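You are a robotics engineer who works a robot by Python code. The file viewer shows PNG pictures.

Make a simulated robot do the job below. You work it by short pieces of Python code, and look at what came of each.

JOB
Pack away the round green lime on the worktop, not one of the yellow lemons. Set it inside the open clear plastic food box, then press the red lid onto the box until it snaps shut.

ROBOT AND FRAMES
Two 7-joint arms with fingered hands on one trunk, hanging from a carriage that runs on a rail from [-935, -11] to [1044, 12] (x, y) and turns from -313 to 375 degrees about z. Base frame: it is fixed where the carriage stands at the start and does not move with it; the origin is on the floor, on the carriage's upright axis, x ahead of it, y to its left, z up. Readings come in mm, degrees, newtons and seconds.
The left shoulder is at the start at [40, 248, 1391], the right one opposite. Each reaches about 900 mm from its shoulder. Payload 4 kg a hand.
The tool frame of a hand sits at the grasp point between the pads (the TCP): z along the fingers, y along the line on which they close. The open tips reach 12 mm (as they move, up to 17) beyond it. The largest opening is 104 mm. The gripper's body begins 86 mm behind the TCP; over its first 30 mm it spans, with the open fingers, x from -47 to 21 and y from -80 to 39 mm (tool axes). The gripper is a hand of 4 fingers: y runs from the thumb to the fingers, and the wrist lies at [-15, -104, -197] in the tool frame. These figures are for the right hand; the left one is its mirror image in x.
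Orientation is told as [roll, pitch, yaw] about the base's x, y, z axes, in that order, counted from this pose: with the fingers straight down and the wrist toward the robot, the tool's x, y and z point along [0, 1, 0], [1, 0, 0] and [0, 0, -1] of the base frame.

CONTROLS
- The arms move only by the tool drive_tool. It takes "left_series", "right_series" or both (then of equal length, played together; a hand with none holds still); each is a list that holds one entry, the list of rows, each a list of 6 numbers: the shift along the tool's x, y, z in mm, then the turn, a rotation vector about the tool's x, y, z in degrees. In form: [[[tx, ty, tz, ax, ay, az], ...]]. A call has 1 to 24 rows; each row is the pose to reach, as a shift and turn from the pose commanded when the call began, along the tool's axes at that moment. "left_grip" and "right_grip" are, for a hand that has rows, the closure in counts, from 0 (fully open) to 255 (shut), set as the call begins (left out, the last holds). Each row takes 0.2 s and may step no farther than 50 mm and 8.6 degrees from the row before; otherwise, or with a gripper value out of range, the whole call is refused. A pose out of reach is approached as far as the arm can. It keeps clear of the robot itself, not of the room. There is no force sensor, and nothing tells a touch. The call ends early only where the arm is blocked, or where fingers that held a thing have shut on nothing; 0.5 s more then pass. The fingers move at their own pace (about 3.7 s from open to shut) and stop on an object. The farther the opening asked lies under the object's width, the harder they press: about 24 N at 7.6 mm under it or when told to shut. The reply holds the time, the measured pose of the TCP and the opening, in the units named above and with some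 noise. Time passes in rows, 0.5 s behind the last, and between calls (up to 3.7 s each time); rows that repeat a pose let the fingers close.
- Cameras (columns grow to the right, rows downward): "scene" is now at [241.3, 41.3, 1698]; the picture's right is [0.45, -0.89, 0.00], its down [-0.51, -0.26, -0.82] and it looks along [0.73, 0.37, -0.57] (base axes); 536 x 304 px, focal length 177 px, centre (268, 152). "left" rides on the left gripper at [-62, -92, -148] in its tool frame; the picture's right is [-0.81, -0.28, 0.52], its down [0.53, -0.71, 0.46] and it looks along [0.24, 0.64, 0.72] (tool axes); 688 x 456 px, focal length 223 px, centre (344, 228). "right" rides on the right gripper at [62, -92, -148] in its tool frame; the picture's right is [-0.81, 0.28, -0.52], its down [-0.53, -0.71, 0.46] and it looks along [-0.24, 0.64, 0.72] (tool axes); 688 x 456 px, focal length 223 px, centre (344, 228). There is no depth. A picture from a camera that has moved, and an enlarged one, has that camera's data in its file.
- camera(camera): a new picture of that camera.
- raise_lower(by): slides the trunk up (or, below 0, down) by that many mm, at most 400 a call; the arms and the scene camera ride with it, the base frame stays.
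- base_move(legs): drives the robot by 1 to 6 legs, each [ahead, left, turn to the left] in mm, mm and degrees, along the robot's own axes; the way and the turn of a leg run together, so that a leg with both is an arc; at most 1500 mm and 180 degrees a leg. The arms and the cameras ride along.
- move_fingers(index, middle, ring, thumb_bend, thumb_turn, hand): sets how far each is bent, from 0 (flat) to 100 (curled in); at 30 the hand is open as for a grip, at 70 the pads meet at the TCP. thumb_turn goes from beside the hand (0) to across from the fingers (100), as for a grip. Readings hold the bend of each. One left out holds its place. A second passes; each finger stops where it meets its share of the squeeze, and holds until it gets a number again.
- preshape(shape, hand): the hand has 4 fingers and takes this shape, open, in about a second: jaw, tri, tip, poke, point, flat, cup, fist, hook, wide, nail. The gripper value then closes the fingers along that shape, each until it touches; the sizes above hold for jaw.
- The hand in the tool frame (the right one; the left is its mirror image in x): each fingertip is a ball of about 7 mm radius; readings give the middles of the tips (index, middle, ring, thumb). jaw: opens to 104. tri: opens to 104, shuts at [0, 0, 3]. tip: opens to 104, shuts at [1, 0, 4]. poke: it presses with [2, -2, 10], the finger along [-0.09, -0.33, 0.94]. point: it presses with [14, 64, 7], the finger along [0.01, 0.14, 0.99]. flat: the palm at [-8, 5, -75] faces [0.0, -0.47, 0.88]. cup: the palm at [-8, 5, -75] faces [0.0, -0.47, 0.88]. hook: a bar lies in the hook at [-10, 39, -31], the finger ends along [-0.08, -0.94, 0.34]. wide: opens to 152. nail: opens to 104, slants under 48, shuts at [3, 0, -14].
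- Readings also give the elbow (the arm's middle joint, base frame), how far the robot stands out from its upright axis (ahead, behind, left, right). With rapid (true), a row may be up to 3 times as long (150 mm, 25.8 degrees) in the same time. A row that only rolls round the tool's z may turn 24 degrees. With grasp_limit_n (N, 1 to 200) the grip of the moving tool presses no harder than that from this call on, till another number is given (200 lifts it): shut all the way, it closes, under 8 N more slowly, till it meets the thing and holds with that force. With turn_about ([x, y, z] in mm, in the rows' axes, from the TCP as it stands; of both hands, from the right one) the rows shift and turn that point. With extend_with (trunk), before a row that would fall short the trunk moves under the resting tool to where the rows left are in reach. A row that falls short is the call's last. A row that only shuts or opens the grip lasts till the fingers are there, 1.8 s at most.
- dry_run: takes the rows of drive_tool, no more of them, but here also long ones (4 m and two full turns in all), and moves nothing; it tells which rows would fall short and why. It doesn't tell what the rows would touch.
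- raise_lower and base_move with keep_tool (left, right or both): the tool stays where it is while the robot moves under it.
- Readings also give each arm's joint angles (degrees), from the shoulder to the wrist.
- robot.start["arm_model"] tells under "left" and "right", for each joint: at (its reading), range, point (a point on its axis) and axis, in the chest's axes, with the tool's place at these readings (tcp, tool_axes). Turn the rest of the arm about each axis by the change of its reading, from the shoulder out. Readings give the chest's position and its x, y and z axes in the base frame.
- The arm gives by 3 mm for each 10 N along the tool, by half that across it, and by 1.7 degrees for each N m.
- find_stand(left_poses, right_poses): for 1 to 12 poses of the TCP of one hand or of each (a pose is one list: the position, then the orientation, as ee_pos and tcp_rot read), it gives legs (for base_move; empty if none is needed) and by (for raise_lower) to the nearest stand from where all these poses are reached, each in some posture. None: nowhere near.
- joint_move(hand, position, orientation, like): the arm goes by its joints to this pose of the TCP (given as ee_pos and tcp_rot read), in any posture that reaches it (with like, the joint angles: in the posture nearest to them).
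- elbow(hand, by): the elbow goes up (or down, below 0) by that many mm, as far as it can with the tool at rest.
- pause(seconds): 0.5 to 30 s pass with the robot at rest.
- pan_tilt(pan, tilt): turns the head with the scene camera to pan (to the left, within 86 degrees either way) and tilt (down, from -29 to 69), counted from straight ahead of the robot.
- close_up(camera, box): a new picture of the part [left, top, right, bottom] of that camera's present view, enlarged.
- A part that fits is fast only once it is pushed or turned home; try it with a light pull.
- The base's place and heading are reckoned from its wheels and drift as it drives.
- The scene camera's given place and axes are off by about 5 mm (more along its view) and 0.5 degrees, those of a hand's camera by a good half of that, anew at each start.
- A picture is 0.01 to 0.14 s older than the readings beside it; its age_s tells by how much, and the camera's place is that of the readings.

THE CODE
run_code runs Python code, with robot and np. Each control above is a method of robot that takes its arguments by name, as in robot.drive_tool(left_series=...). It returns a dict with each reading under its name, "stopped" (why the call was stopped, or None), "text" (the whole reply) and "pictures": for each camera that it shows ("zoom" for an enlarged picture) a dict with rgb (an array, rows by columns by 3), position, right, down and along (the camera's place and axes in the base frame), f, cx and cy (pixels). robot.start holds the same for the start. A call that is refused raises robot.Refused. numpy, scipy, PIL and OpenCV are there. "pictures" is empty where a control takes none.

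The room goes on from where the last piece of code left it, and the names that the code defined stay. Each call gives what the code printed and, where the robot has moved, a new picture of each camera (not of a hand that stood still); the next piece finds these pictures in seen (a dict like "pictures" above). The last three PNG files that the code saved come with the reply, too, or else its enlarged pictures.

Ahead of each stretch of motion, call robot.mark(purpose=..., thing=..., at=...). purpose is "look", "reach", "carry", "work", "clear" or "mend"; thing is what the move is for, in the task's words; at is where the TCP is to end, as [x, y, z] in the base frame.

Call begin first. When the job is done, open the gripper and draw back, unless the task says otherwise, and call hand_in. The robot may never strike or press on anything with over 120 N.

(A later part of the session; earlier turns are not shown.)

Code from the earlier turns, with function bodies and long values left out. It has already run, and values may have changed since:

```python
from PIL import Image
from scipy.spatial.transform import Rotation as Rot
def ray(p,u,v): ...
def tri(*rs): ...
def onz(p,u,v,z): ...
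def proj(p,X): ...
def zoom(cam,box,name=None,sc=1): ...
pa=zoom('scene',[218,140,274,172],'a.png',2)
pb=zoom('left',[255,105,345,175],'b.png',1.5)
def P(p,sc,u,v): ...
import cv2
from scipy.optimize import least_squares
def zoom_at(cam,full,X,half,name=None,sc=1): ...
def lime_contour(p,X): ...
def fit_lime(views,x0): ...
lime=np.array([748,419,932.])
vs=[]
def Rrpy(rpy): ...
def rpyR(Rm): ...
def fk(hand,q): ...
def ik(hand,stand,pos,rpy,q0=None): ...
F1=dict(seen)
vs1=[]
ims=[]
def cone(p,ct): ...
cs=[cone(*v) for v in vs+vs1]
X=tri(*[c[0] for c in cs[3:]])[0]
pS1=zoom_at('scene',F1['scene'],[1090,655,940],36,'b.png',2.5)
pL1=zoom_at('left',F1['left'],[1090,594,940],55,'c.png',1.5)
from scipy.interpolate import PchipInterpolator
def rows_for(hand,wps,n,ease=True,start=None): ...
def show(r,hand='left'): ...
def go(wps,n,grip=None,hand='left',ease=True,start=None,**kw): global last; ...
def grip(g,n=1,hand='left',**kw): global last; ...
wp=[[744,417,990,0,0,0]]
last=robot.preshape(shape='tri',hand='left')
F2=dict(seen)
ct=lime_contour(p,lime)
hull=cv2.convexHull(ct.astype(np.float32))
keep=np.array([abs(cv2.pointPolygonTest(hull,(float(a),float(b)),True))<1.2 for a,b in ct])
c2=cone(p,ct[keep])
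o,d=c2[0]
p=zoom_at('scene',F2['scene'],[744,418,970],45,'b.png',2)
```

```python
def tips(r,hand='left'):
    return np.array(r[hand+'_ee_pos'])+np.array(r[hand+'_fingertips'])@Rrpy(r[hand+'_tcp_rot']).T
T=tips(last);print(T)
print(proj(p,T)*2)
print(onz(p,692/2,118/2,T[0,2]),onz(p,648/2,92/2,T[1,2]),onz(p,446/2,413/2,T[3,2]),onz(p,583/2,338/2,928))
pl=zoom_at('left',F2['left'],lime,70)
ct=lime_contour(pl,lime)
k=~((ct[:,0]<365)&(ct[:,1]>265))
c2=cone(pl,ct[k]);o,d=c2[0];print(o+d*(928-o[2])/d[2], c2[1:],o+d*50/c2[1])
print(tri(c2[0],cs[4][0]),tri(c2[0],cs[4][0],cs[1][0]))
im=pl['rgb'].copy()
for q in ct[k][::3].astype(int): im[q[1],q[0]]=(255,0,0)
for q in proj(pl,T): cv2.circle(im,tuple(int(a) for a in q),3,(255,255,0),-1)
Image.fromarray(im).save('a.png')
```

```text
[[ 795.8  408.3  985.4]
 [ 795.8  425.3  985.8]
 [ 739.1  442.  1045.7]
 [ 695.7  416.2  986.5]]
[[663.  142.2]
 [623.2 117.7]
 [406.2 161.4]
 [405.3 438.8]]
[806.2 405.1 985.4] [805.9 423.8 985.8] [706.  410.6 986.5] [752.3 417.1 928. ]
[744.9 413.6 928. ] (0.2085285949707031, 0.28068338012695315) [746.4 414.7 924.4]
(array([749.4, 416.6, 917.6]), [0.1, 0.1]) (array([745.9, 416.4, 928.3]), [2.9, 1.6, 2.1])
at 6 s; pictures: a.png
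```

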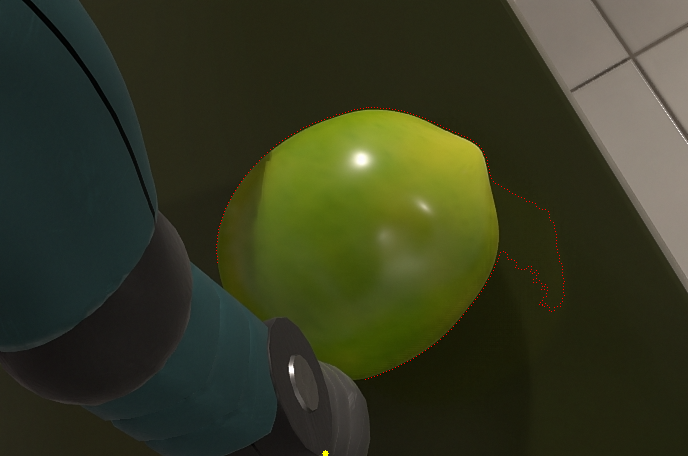

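```python
k=~((ct[:,0]<365)&(ct[:,1]>265))&(ct[:,0]<490)
c2=cone(pl,ct[k]);o,d=c2[0];print(o+d*(928-o[2])/d[2], c2[1:],o+d*50/c2[1])
print(tri(c2[0],cs[4][0]),tri(c2[0],cs[4][0],cs[1][0]))
pl=zoom('left',[260,180,510,350])
im=pl['rgb'].copy()
for t_,q in zip(T,proj(pl,T)): cv2.circle(im,tuple(int(a) for a in q),int(7*pl['f']/((t_-pl['position'])@pl['along'])),(255,255,0),1)
Image.fromarray(im).resize((1376,912)).save('a.png')
```

```text
[746.  418.7 928. ] (0.21138279724121095, 0.26346063232421874) [745.6 418.5 928.9]
(array([745. , 418.2, 929.8]), [0.2, 0.2]) (array([744.5, 417.9, 931.2]), [0.2, 0.5, 0.3])
at 6 s; pictures: a.png
```

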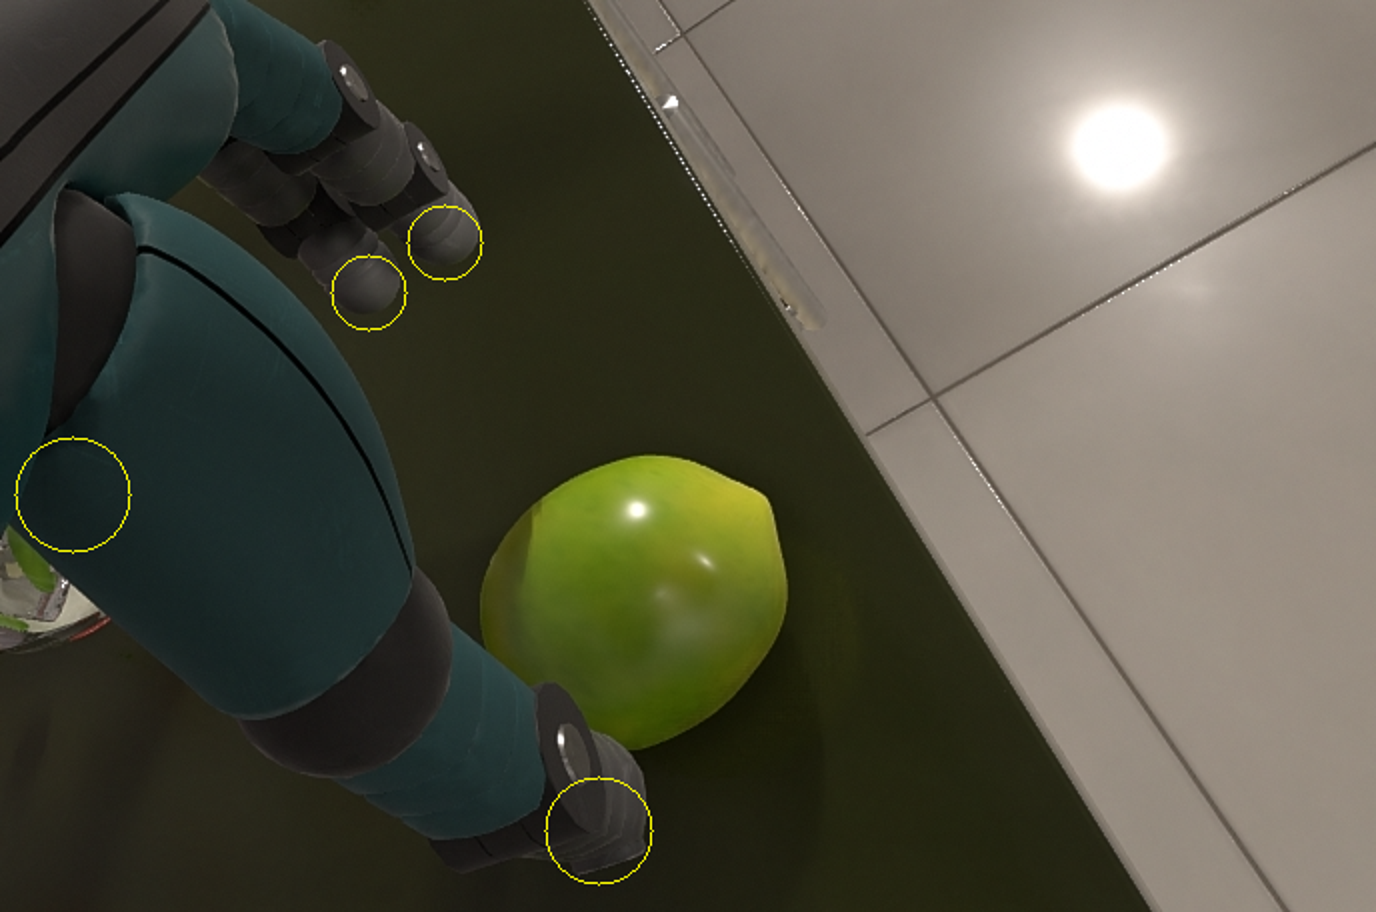

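```python
robot.mark(purpose='reach',thing='green lime',at=[744.5,419,930])
go([[744.5,419,930,0,0,0]],5,grip=70)
grip(255,1,grasp_limit_n=12)
```

```text
stopped None t 7.7
_ee_pos [742.8, 419.9, 931.4]
_tcp_rot [0.0, 0.1, -0.4]
_grip_width 73.7
_shape tri
_bend [41.0, 41.0, 95.0, 42.0, 99.0]
_fingertips [[-8.6, 43.7, 4.0], [9.2, 44.6, 3.3], [25.0, -6.9, -55.8], [0.3, -45.0, 3.5]]
_joint angles [-29.2, 37.4, 13.1, 116.6, 34.4, -52.8, 7.4]
_elbow [288.6, 455.4, 1155.2]
[347.4, 5.1, 1390.2] [347.9, 3.1, 0.2]
stopped None t 10.8
_ee_pos [742.5, 419.9, 931.9]
_tcp_rot [-0.1, 0.1, -0.4]
_grip_width 33.7
_shape tri
_bend [61.0, 62.0, 98.0, 53.0, 100.0]
_fingertips [[-8.9, 17.4, 4.5], [7.6, 16.1, 6.2], [25.3, -7.0, -59.9], [-0.6, -36.3, 2.3]]
_joint angles [-29.2, 37.4, 13.1, 116.7, 34.4, -52.9, 7.4]
_elbow [288.6, 455.4, 1155.2]
[347.3, 5.0, 1390.2] [347.9, 3.1, 0.2]
at 11 s; pictures: scene, left
```

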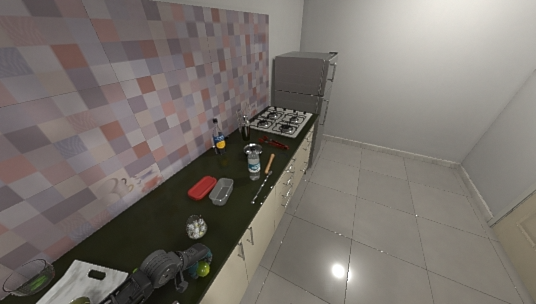

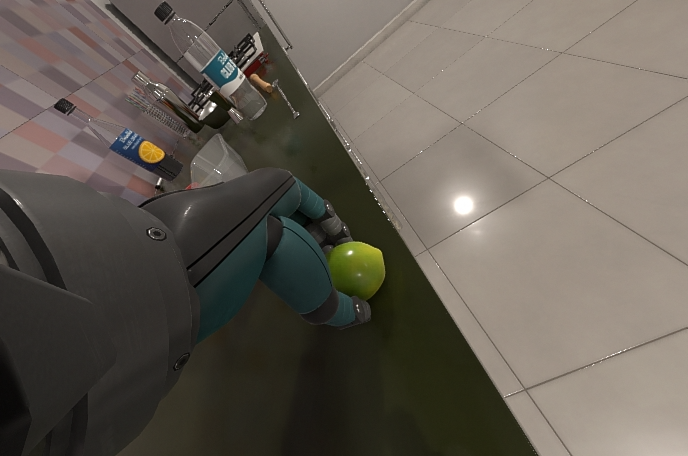

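```python
F3=dict(seen);T=tips(last)
pl=zoom('left',[260,185,470,335])
im=pl['rgb'].copy()
for t_,q in zip(T,proj(pl,T)): cv2.circle(im,tuple(int(a) for a in q),int(7*pl['f']/((t_-pl['position'])@pl['along'])),(255,255,0),1)
Image.fromarray(im).resize((1376,912)).save('a.png')
p=zoom_at('scene',F3['scene'],[744,418,940],40,'b.png',2)
FR=robot.camera(camera='right');print(FR['text'])
pr=zoom_at('right',FR['pictures']['right'],[744,418,940],90,'c.png',1.5)
```

```text
taken
at 11 s; pictures: a.png, b.png, c.png
```

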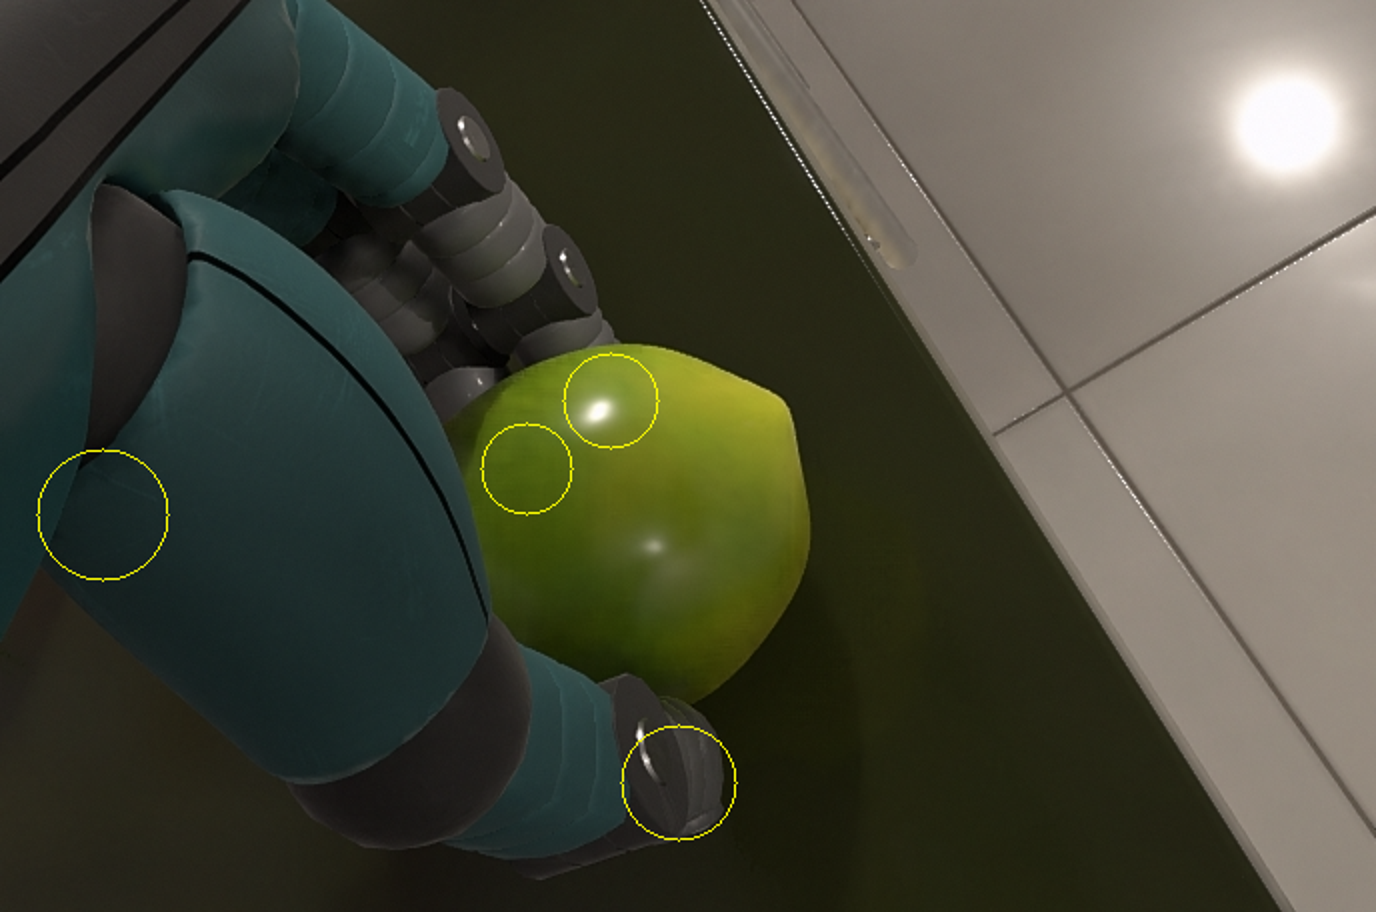

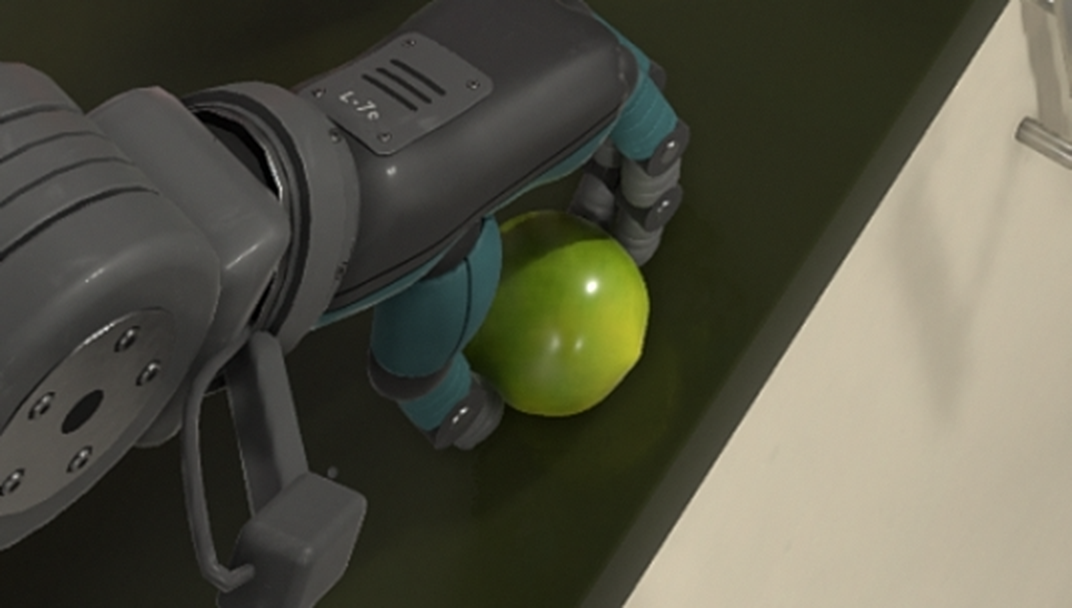

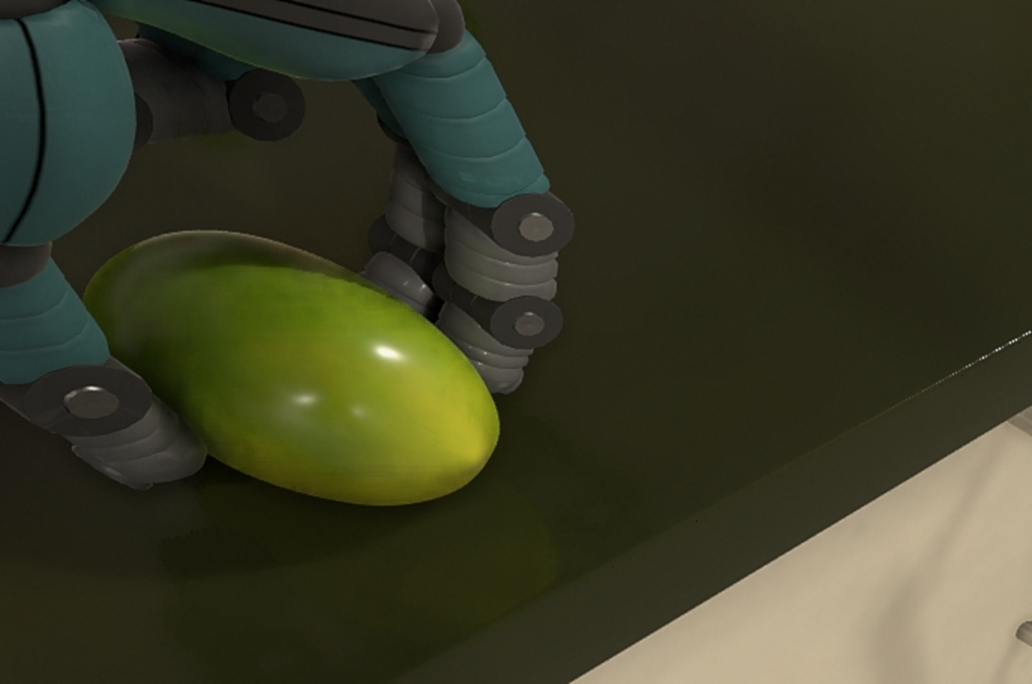

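```python
ctl=np.array([(470,400),(520,368),(580,348),(640,344),(700,357),(750,380),(790,408),(802,460),(810,520),(804,580),(780,630),(740,675),(700,700)])/2
def fit_in_hand(p,ct,x0,a=30,b=25,th=88):
    def res(c):
        Rm=Rot.from_euler('z',th,degrees=True).as_matrix();T=np.diag([1/a,1/b,1/b])@Rm.T
        out=[]
        for p_,ct_ in zip(p,ct):
            o=T@(p_['position']-c);D=np.array([ray(p_,*q)[1] for q in ct_])@T.T;D/=np.linalg.norm(D,axis=1)[:,None]
            out+=list((np.linalg.norm(np.cross(D,o),axis=1)-1)*b)
        return out
    r=least_squares(res,x0);return r.x,np.std(r.fun)
ctr=np.array([(85,295),(120,252),(190,230),(280,243),(360,275),(440,330),(490,390),(497,440),(460,487),(380,505),(290,488),(215,457)])/1.5
Rt=Rrpy(last['left_tcp_rot']);E=np.array(last['left_ee_pos'])
for ps,cts in (([pl],[ctl]),([pr],[ctr]),([pl,pr],[ctl,ctr])):
    c,e=fit_in_hand(ps,cts,[735,419,938]);print(c,e,Rt.T@(c-E))
```

```text
[740.9 419.1 928.7] 0.399314213442817 [-0.8 -1.5  3.3]
[737.5 423.1 930.1] 0.37525314305806584 [ 3.2 -5.   1.8]
[735.8 418.3 935.6] 0.8686830304116001 [-1.7 -6.7 -3.7]
at 11 s; pictures: none, as the robot has not moved
```

```python
robot.mark(purpose='carry',thing='green lime',at=[1087,594,935])
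go([[745,419,970,0,0,-1],[812,398,1055,0,0,-16]],8)
```

```text
stopped None t 13.0
_ee_pos [812.8, 398.1, 1054.1]
_tcp_rot [0.3, 0.1, -15.8]
_grip_width 33.4
_shape tri
_bend [61.0, 63.0, 100.0, 54.0, 100.0]
_fingertips [[-8.9, 17.4, 4.5], [8.3, 16.5, 5.8], [25.4, -3.7, -66.0], [-0.6, -36.3, 2.3]]
_joint angles [-11.6, 52.0, 9.6, 117.3, 54.2, -65.6, 0.0]
_elbow [377.2, 510.4, 1192.3]
[347.2, 5.0, 1390.2] [347.8, 3.1, 0.2]
at 13 s; pictures: scene, left
```

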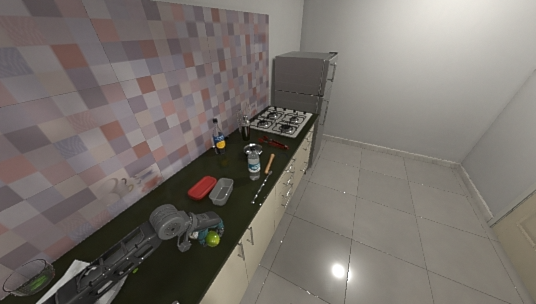

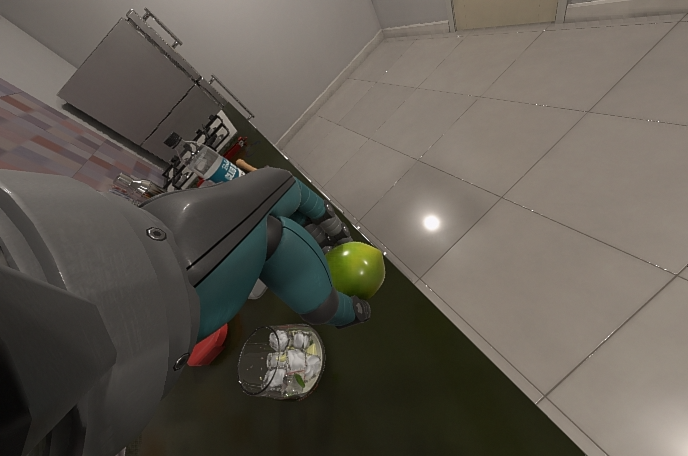

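```python
last=robot.base_move(legs=[[500,4,30]]);print(last['text'])
```

```text
clock: 16.1
left_ee_pos: [1020.8, 587.0, 1054.1]
left_tcp_rot: [0.3, -0.1, 14.8]
left_grip_width: 32.5
left_shape: tri
left_bend: [61.0, 63.0, 100.0, 53.0, 100.0]
left_fingertips: [[-8.9, 17.4, 4.5], [8.3, 16.5, 5.8], [25.4, -3.7, -66.0], [-0.6, -36.3, 2.3]]
left_joint angles: [-11.6, 51.9, 9.7, 117.3, 54.2, -65.5, 0.0]
left_elbow: [587.6, 459.3, 1193.6]
right_ee_pos: [1058.4, 221.2, 1115.0]
right_tcp_rot: [0.0, 0.0, 30.6]
right_grip_width: 103.5
right_shape: jaw
right_bend: [30.0, 30.0, 30.0, 30.0, 97.0]
right_fingertips: [[6.5, 57.6, 3.2], [-10.9, 58.0, 3.9], [-28.4, 58.8, -0.3], [0.1, -58.9, 2.2]]
right_joint angles: [8.4, -4.9, -61.3, 129.1, -30.3, -115.2, 43.6]
right_elbow: [1005.3, -107.2, 1074.3]
trunk travel left (down, up): [-513.0, 250.0]
robot x, y, heading: [818.9, 11.7, 30.8]
stands out: [524.0, 94.0, 585.0, 311.0]
chest position: [820.3, 9.7, 1390.0]
chest axes: [[0.8595, 0.5111, 0.0002], [-0.5111, 0.8595, 0.0001], [-0.0001, -0.0002, 1.0]]
head pan, tilt: [26.9, 34.7]
cut short: leg 1
at 16 s; pictures: scene, right, left
```

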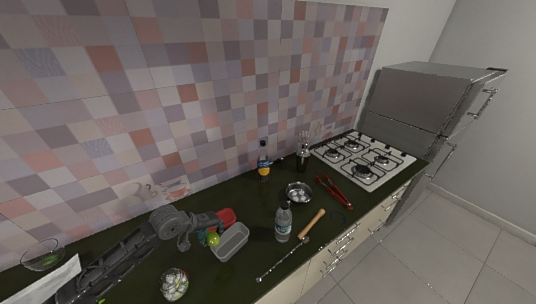

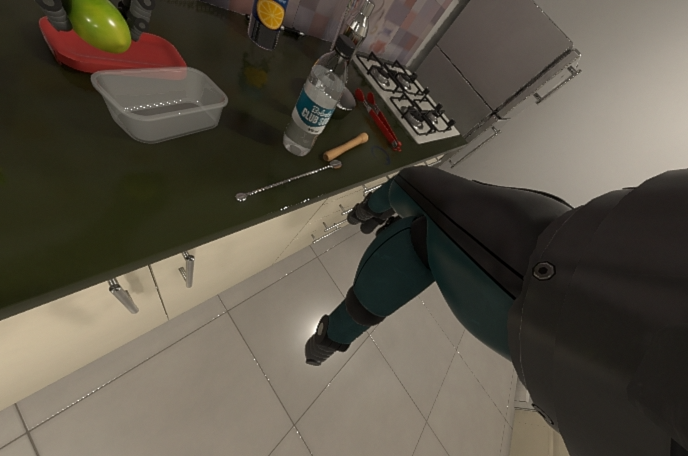

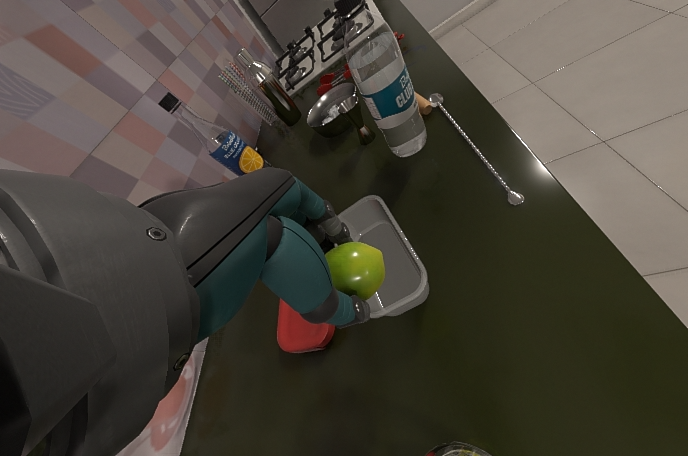

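```python
F4=dict(seen);r4=last
bS=zoom_at('scene',F4['scene'],[1075,594,960],48,'a.png',2.5)
bL=zoom('left',[250,185,510,358],'b.png',2)
bR=zoom('right',[25,5,245,150],'c.png',2)
```

```text
at 16 s; pictures: a.png, b.png, c.png
```

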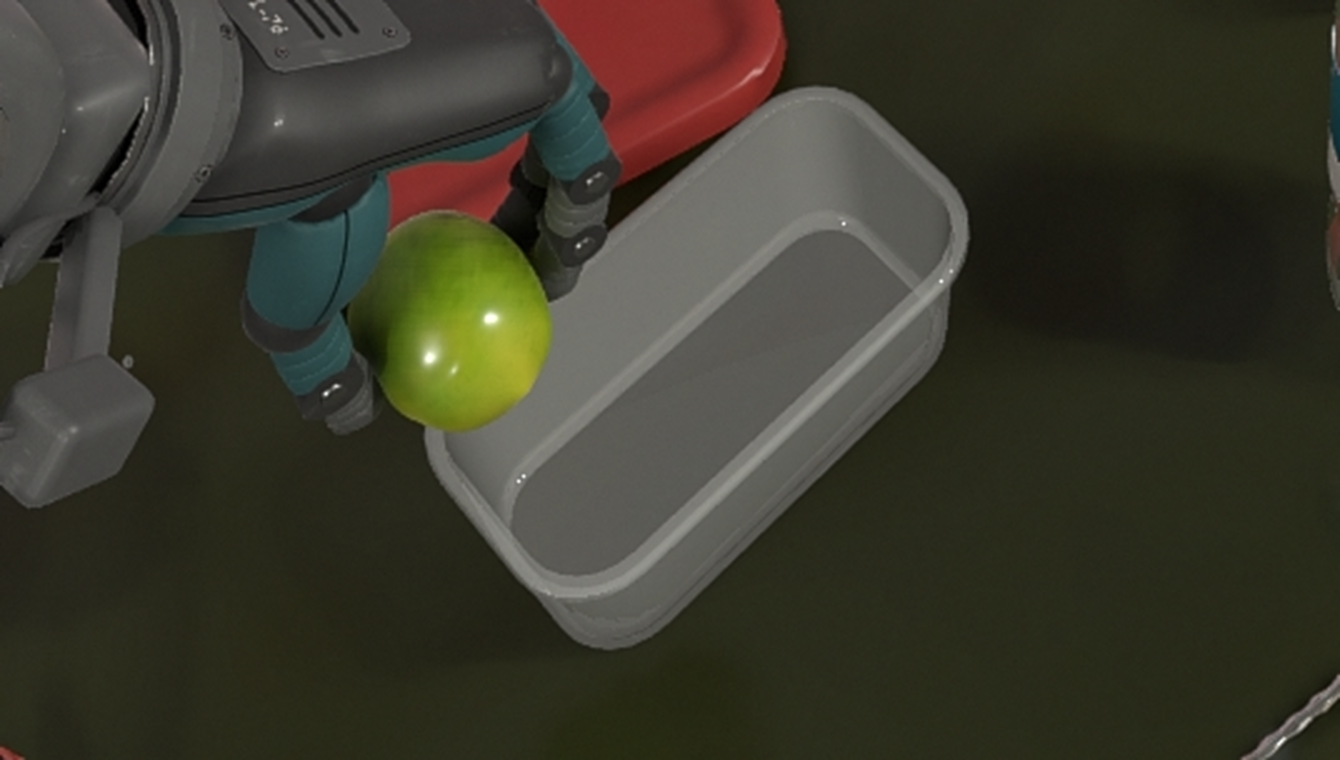

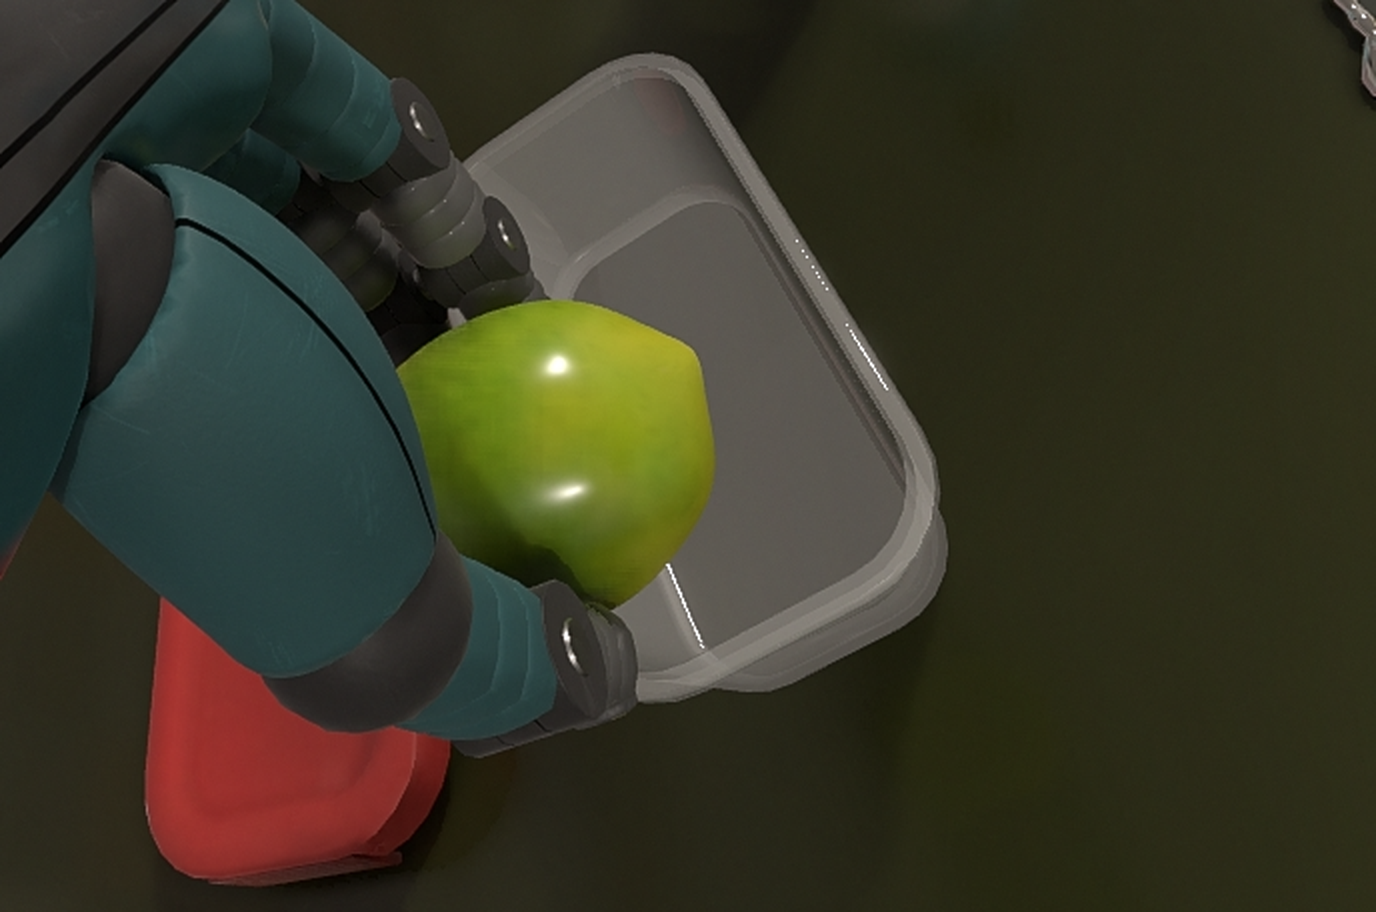

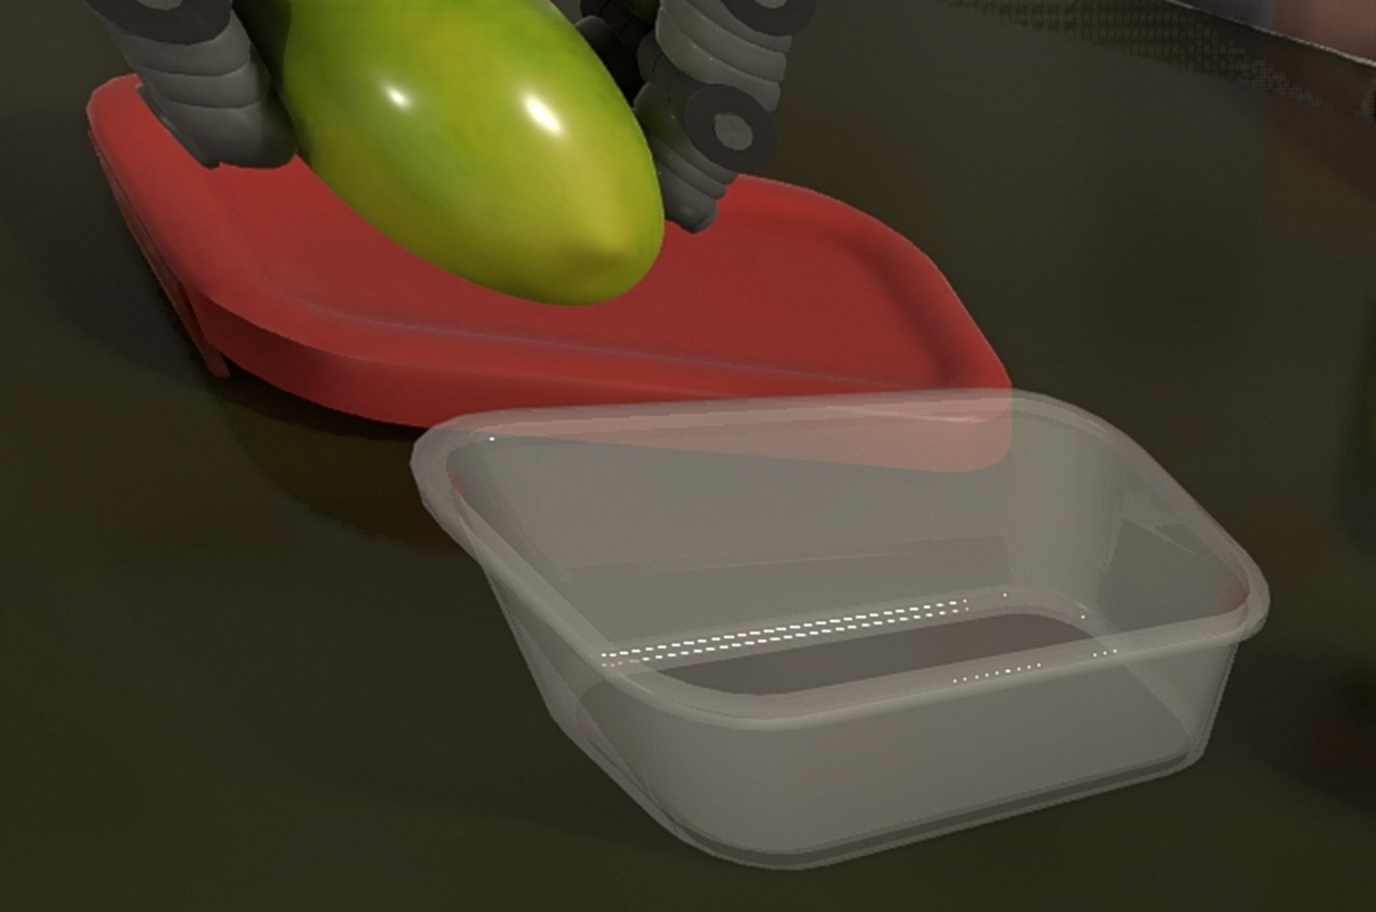

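```python
from scipy.spatial import ConvexHull
from scipy.ndimage import map_coordinates, gaussian_filter
def rrect(L,W,r,n=9):
    a=np.linspace(0,np.pi/2,n);out=[]
    for k,(sx,sy) in enumerate(((1,1),(-1,1),(-1,-1),(1,-1))):
        out.append(np.c_[sx*(L/2-r)+r*np.cos(a+k*np.pi/2),sy*(W/2-r)+r*np.sin(a+k*np.pi/2)])
    return np.vstack(out)
def ring(L,W,r,d,z): 
    q=rrect(L+2*d,W+2*d,r+d);return np.c_[q,np.full(len(q),z)]
def rim_pts(L,W,r,t=2.0):  # origin: top of rim
    return np.vstack([ring(L,W,r,-t+t*np.cos(a),-t+t*np.sin(a)) for a in np.radians([-90,-60,-30,0,30,60,90])])
def lid_pts(L,W,r,h,t=2.0):  # origin: top of lid
    return np.vstack([ring(L,W,r,-t+t*np.cos(a),-t+t*np.sin(a)) for a in np.radians([0,30,60,90])]+[ring(L,W,r,0,-h)])
def place(P_,pose): return P_@Rot.from_euler('xyz',pose[3:6],degrees=True).as_matrix().T+np.array(pose[:3])
def sd(uv,q):
    h=ConvexHull(uv);return (q@h.equations[:,:2].T+h.equations[:,2]).max(1)
def corr(p,c,b=(0,0,0),piv=(1000,550,0)):
    A=np.c_[p['right'],p['down'],p['along']];A2=A@Rot.from_rotvec(c[3:6],degrees=True).as_matrix()
    Rb=Rot.from_euler('z',b[2],degrees=True).as_matrix();piv=np.array(piv,float)
    A2=Rb@A2;q=dict(p);q.update(position=Rb@(p['position']+A@c[:3]-piv)+piv+[b[0],b[1],0],right=A2[:,0],down=A2[:,1],along=A2[:,2]);return q
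A_=lambda l,s:np.array(l,float)/s
OB=[('box','scene',2,bS,A_([(426,440),(435,472),(480,527),(525,583),(570,600),(620,589),(700,520),(800,425),(900,332),(950,285),(968,235),(955,187),(910,142),(865,99),(820,86),(775,96),(700,156),(620,229)],2.5)),
('box','left',2,bL,A_([(470,157),(540,108),(610,63),(655,53),(695,72),(760,175),(850,320),(925,445),(940,490),(925,545),(885,592),(800,642),(715,686),(665,702)],2)),
('box','right',2,bR,A_([(411,460),(425,432),(470,413),(600,405),(800,396),(980,388),(1060,398),(1130,435),(1200,503),(1255,560),(1270,600),(1240,640),(1100,667),(950,698),(800,729),(720,725),(640,698),(430,510)],2)),
('box','scene',1,pS1,A_([(581,525),(592,490),(650,395),(722,280),(770,213),(840,185),(920,193),(990,206),(1028,245),(1018,290),(600,570),(700,592),(790,605)],2.5)),
('box','left',1,pL1,A_([(268,260),(330,192),(400,120),(455,93),(480,102),(570,173),(660,250),(678,295)],1.5)),
('lid','scene',1,pS1,A_([(186,460),(205,418),(300,335),(400,246),(490,170),(560,151),(630,171),(700,203),(720,250),(640,381),(550,463),(450,556),(385,586),(197,505)],2.5)),
('lid','scene',0,pa,A_([(141,370),(160,335),(250,254),(340,182),(395,167),(460,180),(525,202),(543,245),(535,282),(450,364),(360,449),(305,467),(148,410)],2)),
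('lid','left',0,pb,A_([(150,612),(140,500),(150,462),(210,392),(275,342),(305,333),(345,372),(362,440),(380,510),(372,552)],1.5)),
('lid','left',2,bL,A_([(160,602),(152,700),(145,790),(155,840),(190,875),(410,838),(440,790),(449,745)],2)),
('lid','right',2,bR,A_([(87,110),(100,84),(130,75),(745,175),(830,197),(925,252),(970,320),(1008,380),(1011,440),(970,471),(800,459),(600,442),(400,425),(300,398),(235,360)],2)),
('lid','scene',2,bS,A_([(780,8),(786,55),(760,108),(700,145),(625,185)],2.5))]
T2=np.array([[795.8,408.3,985.4],[795.8,425.3,985.8],[695.7,416.2,986.5]])
# tie points: lid tab corner, lime nib
TP=[[('scene',0,pa,A_((279,484),2)),('left',0,pb,A_((357,609),1.5)),('scene',1,pS1,A_((341,604),2.5)),('left',2,bL,A_((401,862),2)),('right',2,bR,A_((220,376),2))]]
def fit_all(OB,TP,x0=None,extra=None):
    def unpack(x):
        return dict(scene=x[0:6],left=x[6:12],right=x[12:18]),[x[18:21],x[21:24],np.zeros(3)],x[24:31],x[31:39],x[39:].reshape(-1,3)
    def res(x,parts=False):
        C,B,bx,ld,tp=unpack(x);out=[]
        M=dict(box=place(rim_pts(*bx[4:7]),[*bx[:3],0,0,bx[3]]),lid=place(lid_pts(*ld[4:8]),[*ld[:3],0,0,ld[3]]))
        for ob,cam,st,p,q in OB:
            pc_=corr(p,C[cam],B[st]);dist=(M[ob].mean(0)-pc_['position'])@pc_['along']
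            out.append(sd(proj(pc_,M[ob]),q)*dist/p['f']/0.6)
        for X,obs in zip(tp,TP):
            for cam,st,p,q in obs:
                pc_=corr(p,C[cam],B[st]);out.append((proj(pc_,X)-q)*((X-pc_['position'])@pc_['along'])/p['f']/1.0)
        if extra: out+=extra(C,B)
        out+=[C['scene']/[4,4,7,.4,.4,.4],C['left']/[2,2,3,.25,.25,.25],C['right']/[2,2,3,.25,.25,.25],B[0]/[8,8,.6],B[1]/[8,8,.6]]
        return out if parts else np.concatenate(out)
    if x0 is None: x0=np.r_[np.zeros(24),[1087,594,968,14,165,90,22],[1080,735,925,0,170,94,24,14],[1000,712,903]]
    r=least_squares(res,x0,loss='soft_l1',x_scale='jac',diff_step=None)
    print([round(float(np.sqrt(np.mean(o**2))),2) for o in res(r.x,True)])
    return r.x,unpack(r.x)
# fingertips seen in the scene picture and in the hand camera
pS2=dict(F2['scene']);
T4=tips(r4)
def extra(C,B):
    o=[]
    for cam,p,X,q in (('scene',bS,T4[3],A_((352,407),2.5)),):
        pc_=corr(p,C[cam]);o.append((proj(pc_,X)-q)*((X-pc_['position'])@pc_['along'])/p['f']/2.0)
    return o
xf,(C,B,bx,ld,tp)=fit_all(OB,TP,extra=extra)
np.set_printoptions(precision=2,suppress=True)
print(C,B,'\nbox',bx,'\nlid',ld,tp)
```

```text
[0.68, 0.66, 0.52, 0.56, 0.81, 0.97, 0.49, 0.88, 0.45, 0.68, 0.36, 0.2, 0.17, 0.46, 0.26, 0.17, 0.44, 1.1, 0.41, 1.0, 0.29, 0.15]
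{'scene': array([ 0.02, -6.91, -9.86, -0.54, -0.21,  0.16]), 'left': array([ 1.36,  0.41, -1.87, -0.05,  0.03,  0.05]), 'right': array([-1.02, -3.66,  1.73, -0.33,  0.1 , -0.05])} [array([-2.56,  1.66, -0.2 ]), array([-1.13,  0.69, -0.11]), array([0., 0., 0.])] 
box [1083.24  596.68  968.48   14.91  164.12   91.48   26.1 ] 
lid [1068.79  735.45  933.      0.29  171.32   98.41   30.93   16.32] [[984.35 709.61 907.76]]
at 16 s; pictures: none, as the robot has not moved
```

```python
robot.mark(purpose='carry',thing='green lime',at=[1086,595.5,931])
go([[1080,594,1022,0,0,13],[1086,595.5,990,0,0,12],[1086,595.5,931,0,0,12]],13)
Fx=robot.camera(camera='right')['pictures']['right']
cS=zoom_at('scene',F4['scene'],[1075,594,960],48,'a.png',2.5)
cL=zoom('left',[230,150,560,400],'b.png',2)
cR=zoom('right',[25,5,245,150],'c.png',2)
```

```text
stopped None t 19.1
_ee_pos [1088.0, 594.6, 934.1]
_tcp_rot [-0.2, -0.1, 12.1]
_grip_width 33.1
_shape tri
_bend [62.0, 63.0, 100.0, 53.0, 100.0]
_fingertips [[-9.1, 17.1, 4.5], [8.3, 16.5, 5.8], [25.4, -3.7, -66.0], [-0.6, -36.3, 2.3]]
_joint angles [3.7, 42.5, -10.4, 95.4, 48.2, -53.8, -9.1]
_elbow [656.5, 453.5, 1151.8]
[820.6, 9.9, 1390.2] [819.3, 11.8, 30.9]
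at 19 s; pictures: scene, left, a.png, b.png, c.png
```

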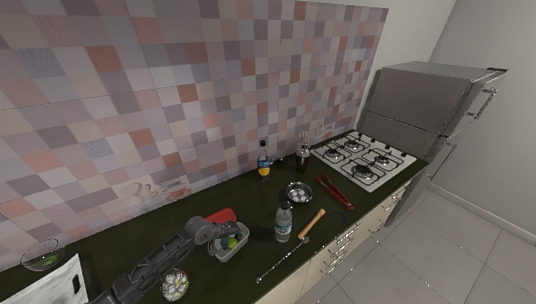

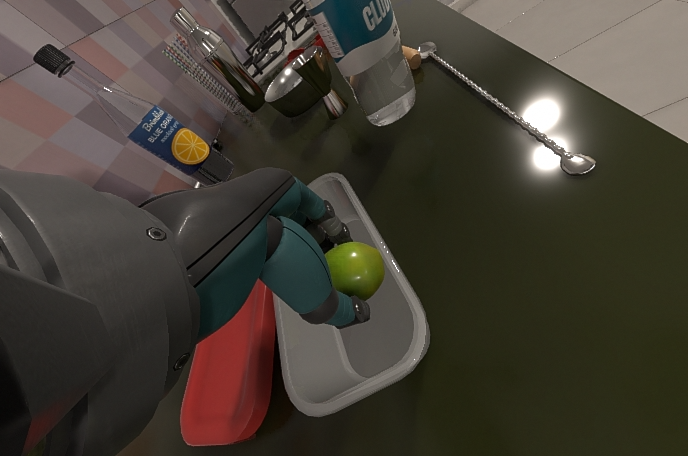

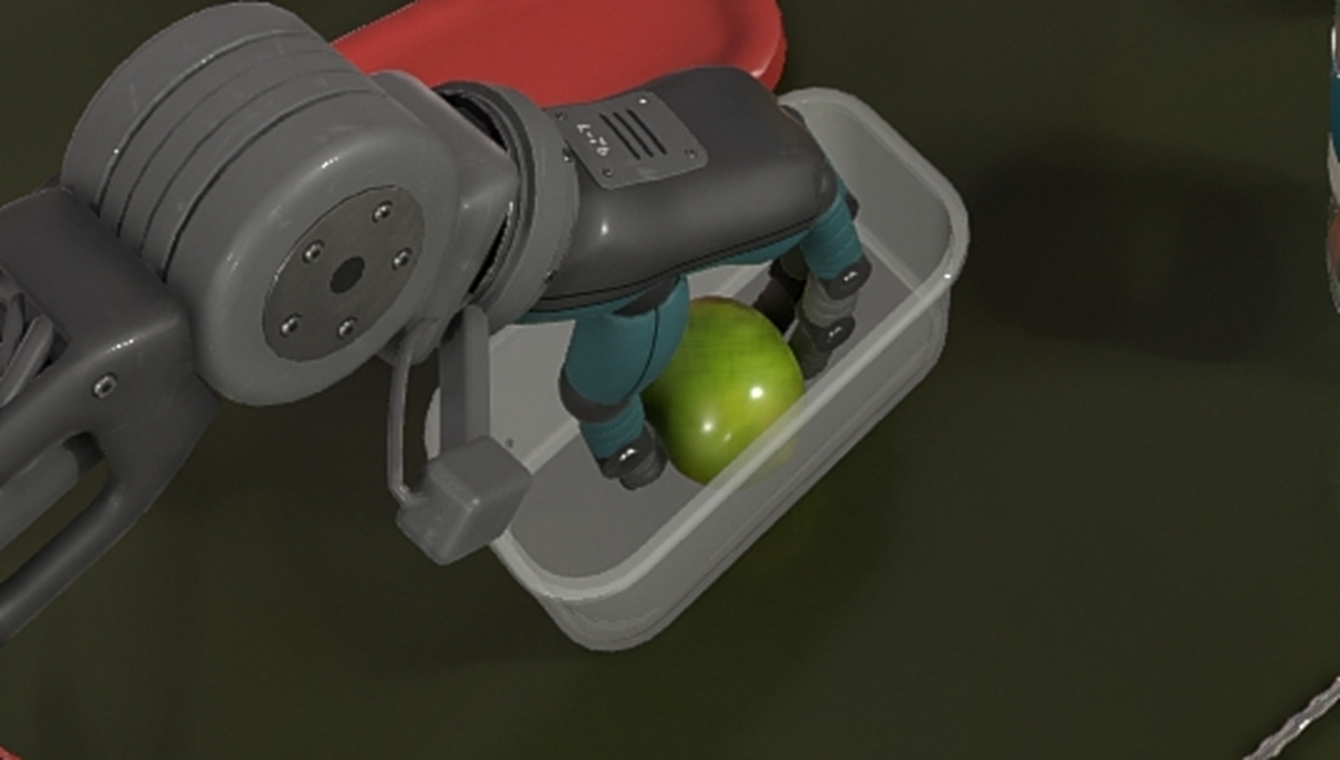

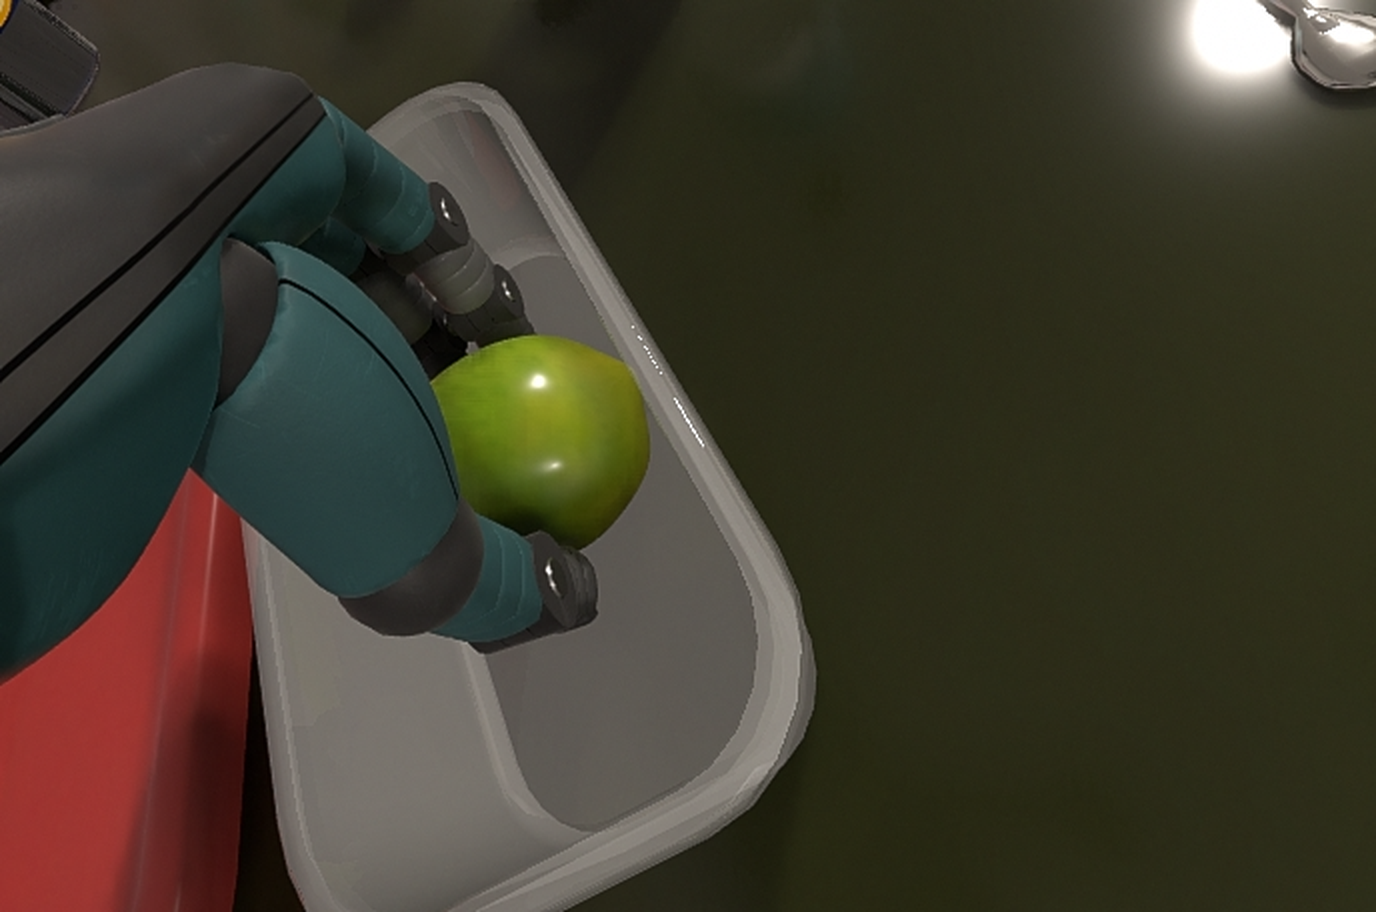

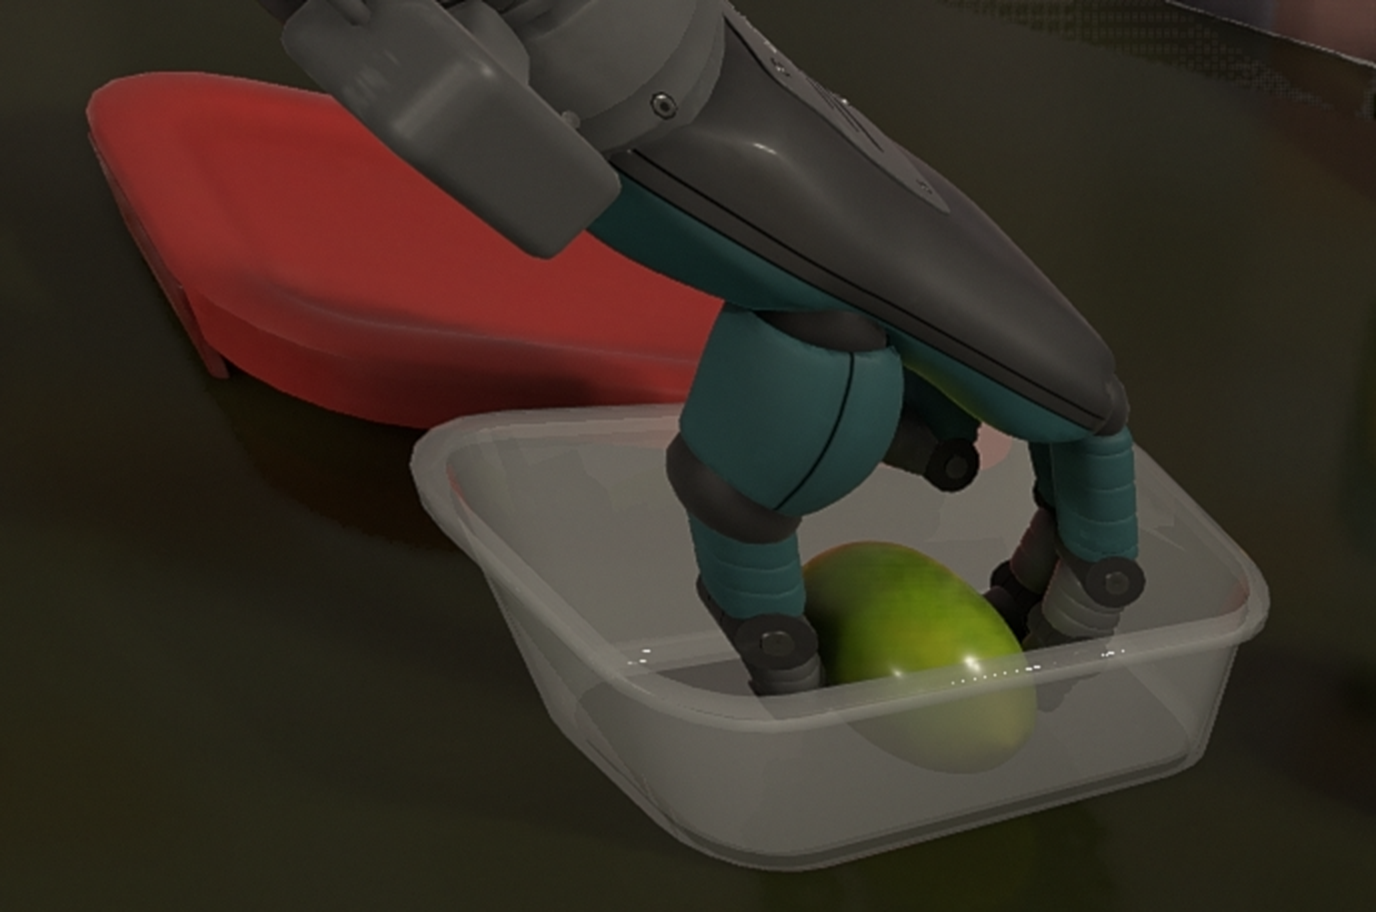

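```python
r5=last
dL=zoom('left',[150,250,460,456],'a.png',2)
robot.mark(purpose='clear',thing='green lime',at=[1087,595,1010])
last=robot.drive_tool(left_series=[[[0,0,2,0,0,0]]*6],left_grip=82);show(last)
cR2=zoom('right',[25,5,245,150],'c.png',2)
```

```text
stopped None t 20.4
_ee_pos [1087.1, 595.7, 927.5]
_tcp_rot [-0.3, 0.0, 12.1]
_grip_width 70.5
_shape tri
_bend [43.0, 43.0, 95.0, 42.0, 99.0]
_fingertips [[-8.9, 42.1, 3.6], [8.5, 42.7, 4.6], [25.1, -7.0, -55.6], [-0.4, -43.6, 3.2]]
_joint angles [3.5, 42.2, -10.7, 94.8, 48.0, -53.3, -9.4]
_elbow [658.0, 452.6, 1150.1]
[820.6, 9.6, 1390.0] [819.3, 11.8, 30.8]
at 20 s; pictures: scene, left, a.png, c.png
```

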